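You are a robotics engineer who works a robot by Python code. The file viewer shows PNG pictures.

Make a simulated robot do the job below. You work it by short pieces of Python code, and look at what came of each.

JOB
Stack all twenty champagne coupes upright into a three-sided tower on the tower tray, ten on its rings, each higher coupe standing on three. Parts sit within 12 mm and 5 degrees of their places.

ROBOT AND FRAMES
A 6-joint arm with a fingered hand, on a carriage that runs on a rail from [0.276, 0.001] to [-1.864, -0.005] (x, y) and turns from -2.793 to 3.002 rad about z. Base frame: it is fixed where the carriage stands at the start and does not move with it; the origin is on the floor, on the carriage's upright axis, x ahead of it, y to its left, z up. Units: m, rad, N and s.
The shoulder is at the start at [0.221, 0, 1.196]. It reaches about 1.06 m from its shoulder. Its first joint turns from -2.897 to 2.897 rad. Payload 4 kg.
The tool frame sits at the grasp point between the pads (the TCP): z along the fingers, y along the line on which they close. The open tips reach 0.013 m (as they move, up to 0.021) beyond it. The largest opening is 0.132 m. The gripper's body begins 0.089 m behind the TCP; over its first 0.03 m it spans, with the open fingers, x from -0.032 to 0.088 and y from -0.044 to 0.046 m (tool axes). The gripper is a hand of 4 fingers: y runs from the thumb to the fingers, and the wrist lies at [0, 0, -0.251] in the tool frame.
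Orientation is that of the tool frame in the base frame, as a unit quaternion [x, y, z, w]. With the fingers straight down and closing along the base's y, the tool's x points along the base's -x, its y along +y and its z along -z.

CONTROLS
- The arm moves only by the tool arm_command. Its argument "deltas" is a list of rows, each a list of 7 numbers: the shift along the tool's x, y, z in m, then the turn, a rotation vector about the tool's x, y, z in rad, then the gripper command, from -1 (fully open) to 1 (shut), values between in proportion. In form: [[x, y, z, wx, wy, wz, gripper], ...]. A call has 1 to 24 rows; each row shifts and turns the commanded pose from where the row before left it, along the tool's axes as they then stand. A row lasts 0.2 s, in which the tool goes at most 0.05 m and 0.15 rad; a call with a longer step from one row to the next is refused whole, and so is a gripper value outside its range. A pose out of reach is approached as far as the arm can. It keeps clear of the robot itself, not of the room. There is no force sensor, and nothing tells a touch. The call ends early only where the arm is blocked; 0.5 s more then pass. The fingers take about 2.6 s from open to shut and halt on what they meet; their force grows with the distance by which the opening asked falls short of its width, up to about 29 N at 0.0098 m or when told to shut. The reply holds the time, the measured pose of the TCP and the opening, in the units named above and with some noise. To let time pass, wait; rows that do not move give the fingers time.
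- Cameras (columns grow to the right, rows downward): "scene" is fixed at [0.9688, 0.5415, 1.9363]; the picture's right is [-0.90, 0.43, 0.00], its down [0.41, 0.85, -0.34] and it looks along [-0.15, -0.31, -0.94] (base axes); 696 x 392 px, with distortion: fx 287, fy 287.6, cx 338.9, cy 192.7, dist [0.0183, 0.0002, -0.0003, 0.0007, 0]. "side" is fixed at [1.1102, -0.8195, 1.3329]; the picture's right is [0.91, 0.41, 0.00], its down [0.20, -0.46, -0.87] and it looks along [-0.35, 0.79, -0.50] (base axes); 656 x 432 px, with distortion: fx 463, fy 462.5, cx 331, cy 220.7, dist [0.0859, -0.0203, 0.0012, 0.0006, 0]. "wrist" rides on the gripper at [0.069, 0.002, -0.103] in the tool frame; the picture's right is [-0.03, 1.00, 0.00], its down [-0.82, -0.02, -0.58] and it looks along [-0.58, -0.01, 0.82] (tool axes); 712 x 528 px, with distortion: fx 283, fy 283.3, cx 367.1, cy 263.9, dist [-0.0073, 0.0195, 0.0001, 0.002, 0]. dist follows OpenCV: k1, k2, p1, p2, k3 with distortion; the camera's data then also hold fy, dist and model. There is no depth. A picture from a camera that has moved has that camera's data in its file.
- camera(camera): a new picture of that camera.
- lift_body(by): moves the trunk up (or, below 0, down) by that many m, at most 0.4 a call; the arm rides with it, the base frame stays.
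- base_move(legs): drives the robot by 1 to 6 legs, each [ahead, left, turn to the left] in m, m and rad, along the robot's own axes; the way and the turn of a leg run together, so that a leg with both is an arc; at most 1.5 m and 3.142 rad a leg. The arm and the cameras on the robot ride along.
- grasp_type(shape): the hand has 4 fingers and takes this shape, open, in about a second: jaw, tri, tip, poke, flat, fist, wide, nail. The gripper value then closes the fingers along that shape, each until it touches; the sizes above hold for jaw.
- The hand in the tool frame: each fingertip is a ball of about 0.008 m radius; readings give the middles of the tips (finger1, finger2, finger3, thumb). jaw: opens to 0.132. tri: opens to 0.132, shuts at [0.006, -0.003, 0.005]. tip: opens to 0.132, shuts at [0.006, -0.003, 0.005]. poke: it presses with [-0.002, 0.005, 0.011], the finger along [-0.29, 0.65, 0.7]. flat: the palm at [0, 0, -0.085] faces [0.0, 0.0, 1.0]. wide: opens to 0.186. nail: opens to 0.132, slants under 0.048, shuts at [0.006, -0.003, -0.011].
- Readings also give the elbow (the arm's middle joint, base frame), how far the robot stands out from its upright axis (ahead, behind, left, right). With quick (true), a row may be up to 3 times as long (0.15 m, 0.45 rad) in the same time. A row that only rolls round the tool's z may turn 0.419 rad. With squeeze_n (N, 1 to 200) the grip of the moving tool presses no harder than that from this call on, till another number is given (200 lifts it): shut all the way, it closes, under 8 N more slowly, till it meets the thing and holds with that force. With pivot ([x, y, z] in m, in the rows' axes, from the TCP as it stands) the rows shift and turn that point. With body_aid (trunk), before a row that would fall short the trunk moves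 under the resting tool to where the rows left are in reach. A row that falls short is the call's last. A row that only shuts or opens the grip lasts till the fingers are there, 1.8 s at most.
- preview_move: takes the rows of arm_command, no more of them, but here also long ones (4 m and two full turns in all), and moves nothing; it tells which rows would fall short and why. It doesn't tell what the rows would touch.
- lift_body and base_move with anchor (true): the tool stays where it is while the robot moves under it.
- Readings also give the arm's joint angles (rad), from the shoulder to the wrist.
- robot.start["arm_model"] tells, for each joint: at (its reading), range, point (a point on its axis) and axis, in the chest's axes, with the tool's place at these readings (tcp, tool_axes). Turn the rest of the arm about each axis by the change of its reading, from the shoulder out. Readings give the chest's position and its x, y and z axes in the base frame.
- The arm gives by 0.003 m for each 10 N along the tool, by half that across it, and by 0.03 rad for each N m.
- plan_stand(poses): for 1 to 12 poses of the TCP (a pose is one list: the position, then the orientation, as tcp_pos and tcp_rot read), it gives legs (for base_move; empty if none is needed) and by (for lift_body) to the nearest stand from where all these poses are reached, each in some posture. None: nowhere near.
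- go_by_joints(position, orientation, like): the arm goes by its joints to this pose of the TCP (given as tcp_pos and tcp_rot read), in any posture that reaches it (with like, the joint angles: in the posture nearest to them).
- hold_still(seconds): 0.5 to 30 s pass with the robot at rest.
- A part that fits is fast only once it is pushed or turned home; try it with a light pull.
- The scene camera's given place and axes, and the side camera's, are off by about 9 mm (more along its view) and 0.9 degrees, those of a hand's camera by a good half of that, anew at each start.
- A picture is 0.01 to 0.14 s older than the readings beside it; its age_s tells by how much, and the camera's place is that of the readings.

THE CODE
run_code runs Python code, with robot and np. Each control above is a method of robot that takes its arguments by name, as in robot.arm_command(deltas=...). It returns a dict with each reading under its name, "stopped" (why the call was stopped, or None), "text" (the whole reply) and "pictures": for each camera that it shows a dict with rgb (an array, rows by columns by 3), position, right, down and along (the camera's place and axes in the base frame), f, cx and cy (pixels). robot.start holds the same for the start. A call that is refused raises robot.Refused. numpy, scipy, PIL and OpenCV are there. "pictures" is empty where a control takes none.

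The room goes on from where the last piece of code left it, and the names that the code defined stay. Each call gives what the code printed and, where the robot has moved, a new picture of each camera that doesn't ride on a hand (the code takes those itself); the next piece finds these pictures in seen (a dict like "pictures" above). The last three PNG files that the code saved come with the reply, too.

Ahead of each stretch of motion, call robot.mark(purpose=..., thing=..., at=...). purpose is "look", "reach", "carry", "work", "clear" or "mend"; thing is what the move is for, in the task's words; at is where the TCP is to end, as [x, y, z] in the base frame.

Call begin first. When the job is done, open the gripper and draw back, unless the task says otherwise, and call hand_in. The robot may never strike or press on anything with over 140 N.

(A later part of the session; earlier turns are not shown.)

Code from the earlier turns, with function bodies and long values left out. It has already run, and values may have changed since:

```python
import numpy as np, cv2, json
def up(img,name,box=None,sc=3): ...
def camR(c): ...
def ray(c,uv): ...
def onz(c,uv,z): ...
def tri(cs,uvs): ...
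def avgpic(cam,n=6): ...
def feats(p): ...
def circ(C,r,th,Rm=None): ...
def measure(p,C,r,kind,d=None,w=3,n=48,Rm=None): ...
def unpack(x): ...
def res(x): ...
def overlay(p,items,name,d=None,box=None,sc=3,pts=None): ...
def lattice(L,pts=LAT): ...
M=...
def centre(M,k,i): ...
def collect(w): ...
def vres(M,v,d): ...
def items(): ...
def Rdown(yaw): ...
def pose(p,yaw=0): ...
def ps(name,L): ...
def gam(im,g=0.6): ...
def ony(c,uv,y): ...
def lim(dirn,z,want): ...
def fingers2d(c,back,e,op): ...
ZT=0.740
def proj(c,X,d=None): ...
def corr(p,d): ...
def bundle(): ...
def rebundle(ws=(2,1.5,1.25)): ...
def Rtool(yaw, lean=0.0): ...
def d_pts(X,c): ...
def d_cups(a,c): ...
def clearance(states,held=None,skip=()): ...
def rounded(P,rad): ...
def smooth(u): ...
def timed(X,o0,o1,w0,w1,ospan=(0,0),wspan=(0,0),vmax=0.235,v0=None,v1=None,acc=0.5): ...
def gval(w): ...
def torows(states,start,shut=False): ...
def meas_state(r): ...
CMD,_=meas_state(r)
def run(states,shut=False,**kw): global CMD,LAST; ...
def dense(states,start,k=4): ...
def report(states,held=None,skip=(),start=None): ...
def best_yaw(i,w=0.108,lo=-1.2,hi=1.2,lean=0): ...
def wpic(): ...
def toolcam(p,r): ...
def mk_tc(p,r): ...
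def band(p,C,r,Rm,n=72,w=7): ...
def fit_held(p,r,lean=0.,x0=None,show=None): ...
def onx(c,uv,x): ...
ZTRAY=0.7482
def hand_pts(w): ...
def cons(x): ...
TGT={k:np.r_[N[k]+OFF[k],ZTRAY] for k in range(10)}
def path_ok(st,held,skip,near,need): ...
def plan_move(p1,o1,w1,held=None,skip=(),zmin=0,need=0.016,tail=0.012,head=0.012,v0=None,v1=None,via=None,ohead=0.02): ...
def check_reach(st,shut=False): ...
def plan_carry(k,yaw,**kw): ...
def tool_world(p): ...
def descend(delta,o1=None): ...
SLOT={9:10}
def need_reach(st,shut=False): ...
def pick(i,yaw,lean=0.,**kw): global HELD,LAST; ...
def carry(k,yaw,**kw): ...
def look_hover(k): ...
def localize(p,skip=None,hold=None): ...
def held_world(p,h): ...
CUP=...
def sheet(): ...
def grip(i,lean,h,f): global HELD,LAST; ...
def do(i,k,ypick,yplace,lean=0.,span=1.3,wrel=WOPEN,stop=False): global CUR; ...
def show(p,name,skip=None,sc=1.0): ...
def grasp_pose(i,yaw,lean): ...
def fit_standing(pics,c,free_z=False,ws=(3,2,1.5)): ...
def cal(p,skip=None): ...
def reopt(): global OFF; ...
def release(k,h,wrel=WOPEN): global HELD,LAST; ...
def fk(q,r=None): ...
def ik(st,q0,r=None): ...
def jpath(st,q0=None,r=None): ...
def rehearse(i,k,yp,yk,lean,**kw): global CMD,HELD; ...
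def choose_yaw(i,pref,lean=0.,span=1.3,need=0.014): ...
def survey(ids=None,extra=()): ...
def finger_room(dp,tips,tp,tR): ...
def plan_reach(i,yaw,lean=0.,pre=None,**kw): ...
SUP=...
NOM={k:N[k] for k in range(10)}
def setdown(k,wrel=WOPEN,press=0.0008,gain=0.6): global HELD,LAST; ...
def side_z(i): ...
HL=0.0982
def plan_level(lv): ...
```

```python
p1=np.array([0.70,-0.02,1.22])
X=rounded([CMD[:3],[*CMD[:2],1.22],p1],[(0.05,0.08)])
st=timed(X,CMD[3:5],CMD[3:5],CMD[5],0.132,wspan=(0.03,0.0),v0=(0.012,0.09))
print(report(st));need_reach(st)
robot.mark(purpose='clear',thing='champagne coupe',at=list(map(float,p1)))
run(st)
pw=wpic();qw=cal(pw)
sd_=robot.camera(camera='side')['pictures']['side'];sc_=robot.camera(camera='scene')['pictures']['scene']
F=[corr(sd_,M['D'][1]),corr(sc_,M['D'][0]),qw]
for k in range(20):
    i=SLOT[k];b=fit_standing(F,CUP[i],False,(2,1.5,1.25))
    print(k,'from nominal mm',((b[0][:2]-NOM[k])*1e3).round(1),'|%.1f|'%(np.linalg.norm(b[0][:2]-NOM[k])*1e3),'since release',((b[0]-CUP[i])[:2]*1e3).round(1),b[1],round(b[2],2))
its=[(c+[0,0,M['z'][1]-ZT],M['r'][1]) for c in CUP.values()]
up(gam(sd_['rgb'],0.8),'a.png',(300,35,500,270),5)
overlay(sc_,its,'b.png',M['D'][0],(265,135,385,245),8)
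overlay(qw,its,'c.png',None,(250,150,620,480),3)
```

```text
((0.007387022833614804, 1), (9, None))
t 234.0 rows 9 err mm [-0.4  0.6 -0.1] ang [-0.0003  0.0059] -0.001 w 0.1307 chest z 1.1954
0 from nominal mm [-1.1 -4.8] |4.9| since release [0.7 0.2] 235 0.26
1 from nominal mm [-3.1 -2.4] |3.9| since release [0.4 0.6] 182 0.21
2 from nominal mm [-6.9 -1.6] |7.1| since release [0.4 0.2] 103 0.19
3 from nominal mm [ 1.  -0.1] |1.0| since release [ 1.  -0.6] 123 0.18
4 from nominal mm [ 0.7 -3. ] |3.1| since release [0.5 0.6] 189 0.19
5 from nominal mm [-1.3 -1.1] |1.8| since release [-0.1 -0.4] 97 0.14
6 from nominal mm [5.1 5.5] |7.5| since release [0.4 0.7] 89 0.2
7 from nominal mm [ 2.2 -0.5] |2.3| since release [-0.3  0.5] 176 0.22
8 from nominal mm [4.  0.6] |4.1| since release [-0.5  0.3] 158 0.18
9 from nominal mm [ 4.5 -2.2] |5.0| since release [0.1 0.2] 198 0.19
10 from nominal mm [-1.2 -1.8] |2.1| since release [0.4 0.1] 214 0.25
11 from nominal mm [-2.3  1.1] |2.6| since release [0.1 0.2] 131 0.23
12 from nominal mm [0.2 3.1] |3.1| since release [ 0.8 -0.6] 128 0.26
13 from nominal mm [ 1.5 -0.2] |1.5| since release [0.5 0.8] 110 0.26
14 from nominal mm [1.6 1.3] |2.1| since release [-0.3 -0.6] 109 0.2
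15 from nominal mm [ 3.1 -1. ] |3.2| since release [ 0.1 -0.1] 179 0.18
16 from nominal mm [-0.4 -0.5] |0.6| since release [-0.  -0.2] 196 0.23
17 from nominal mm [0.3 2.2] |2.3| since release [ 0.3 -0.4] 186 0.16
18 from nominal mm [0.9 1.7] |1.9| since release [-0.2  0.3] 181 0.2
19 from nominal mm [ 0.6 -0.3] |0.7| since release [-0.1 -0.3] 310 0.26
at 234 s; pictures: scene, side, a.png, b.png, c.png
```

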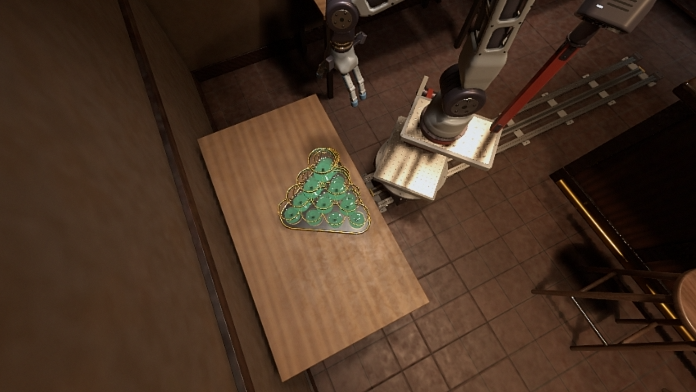

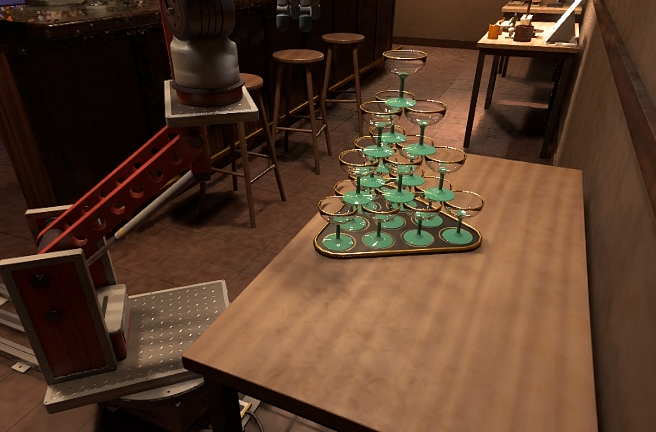

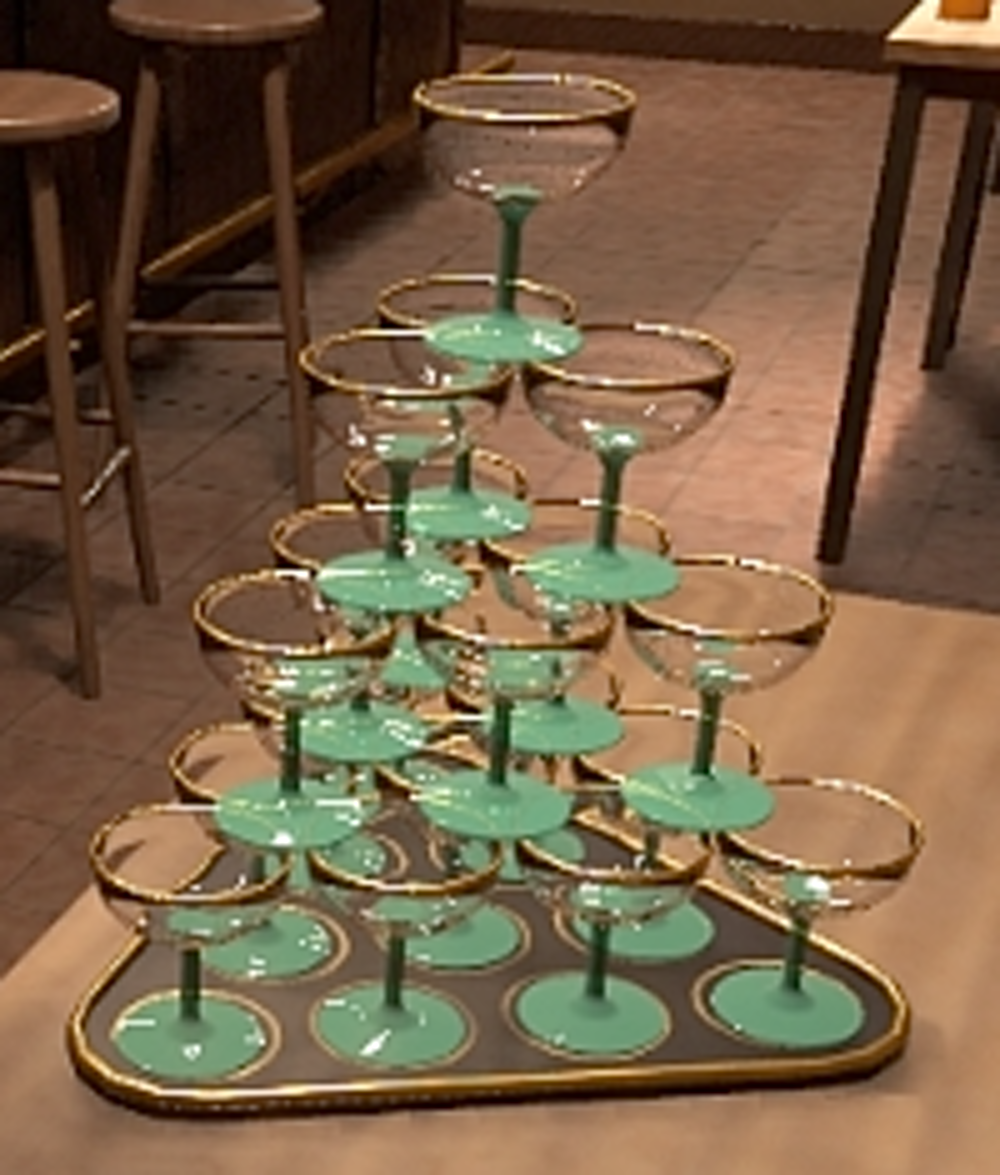

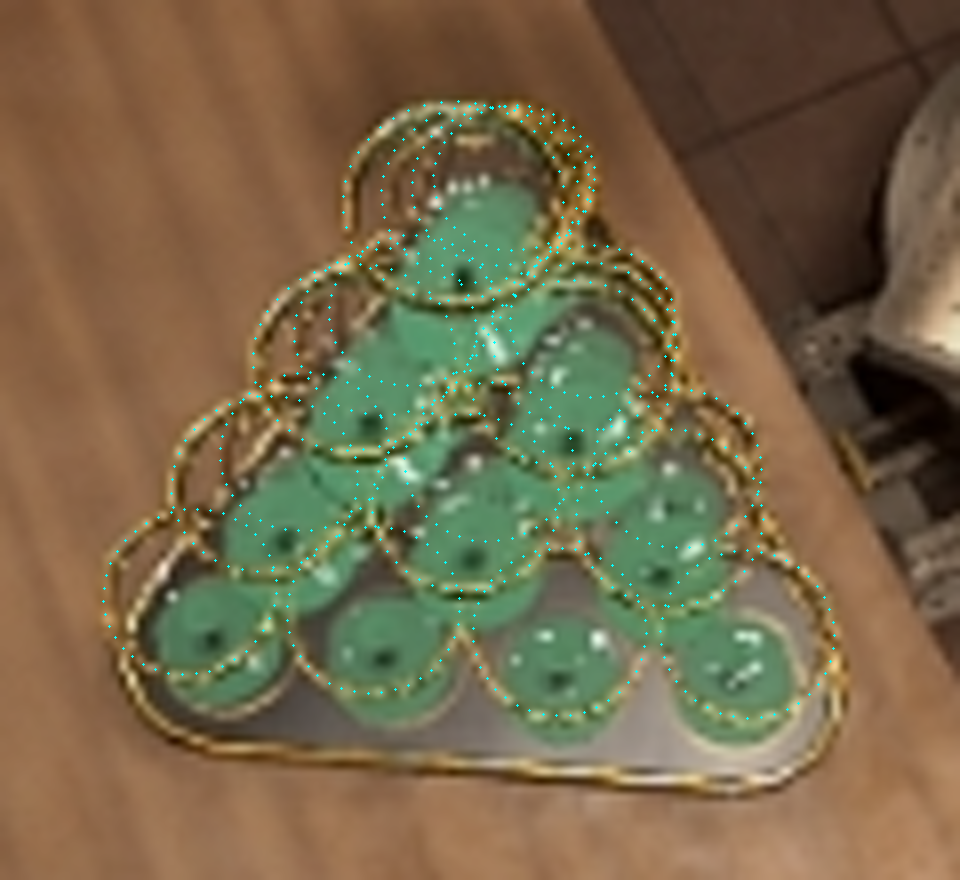

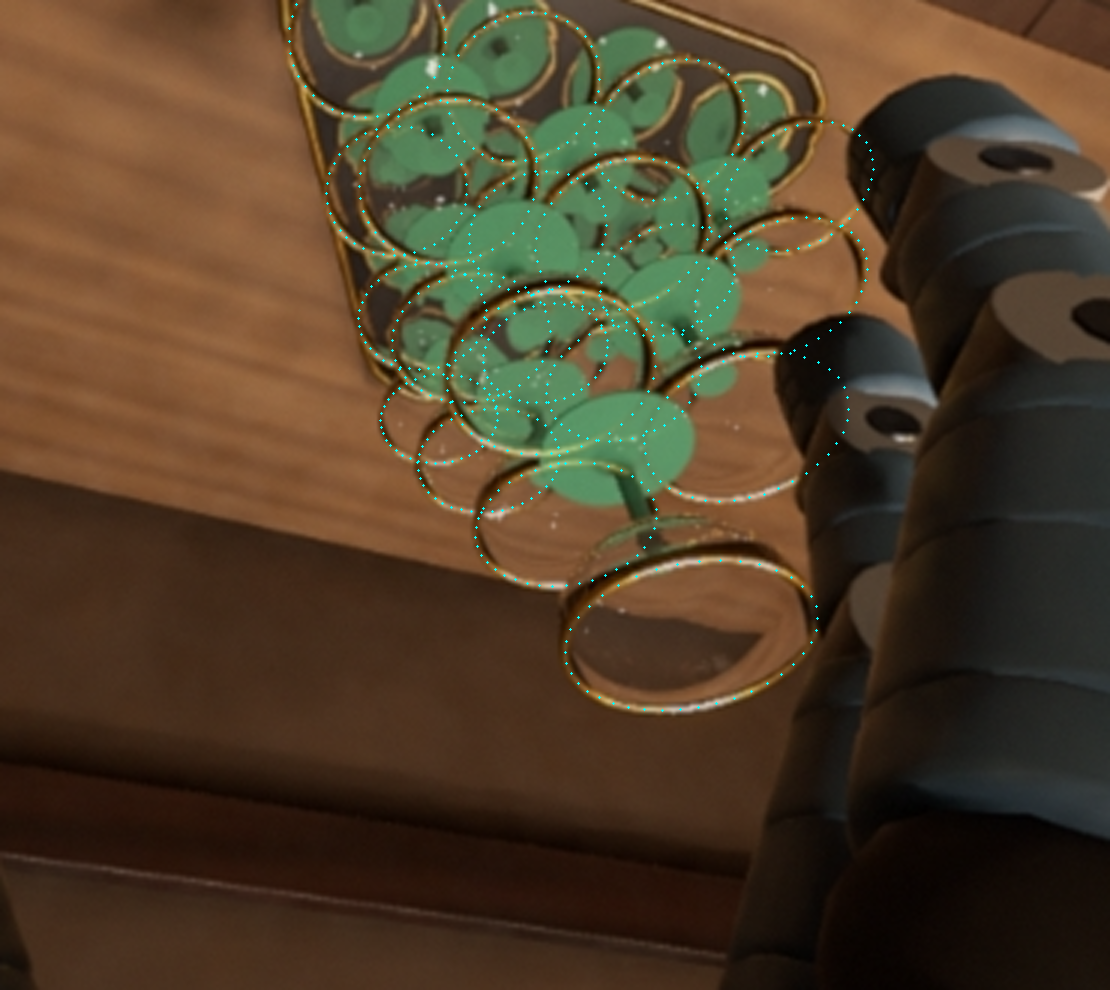

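Request:
hand_in()

```text
Handed in.
```

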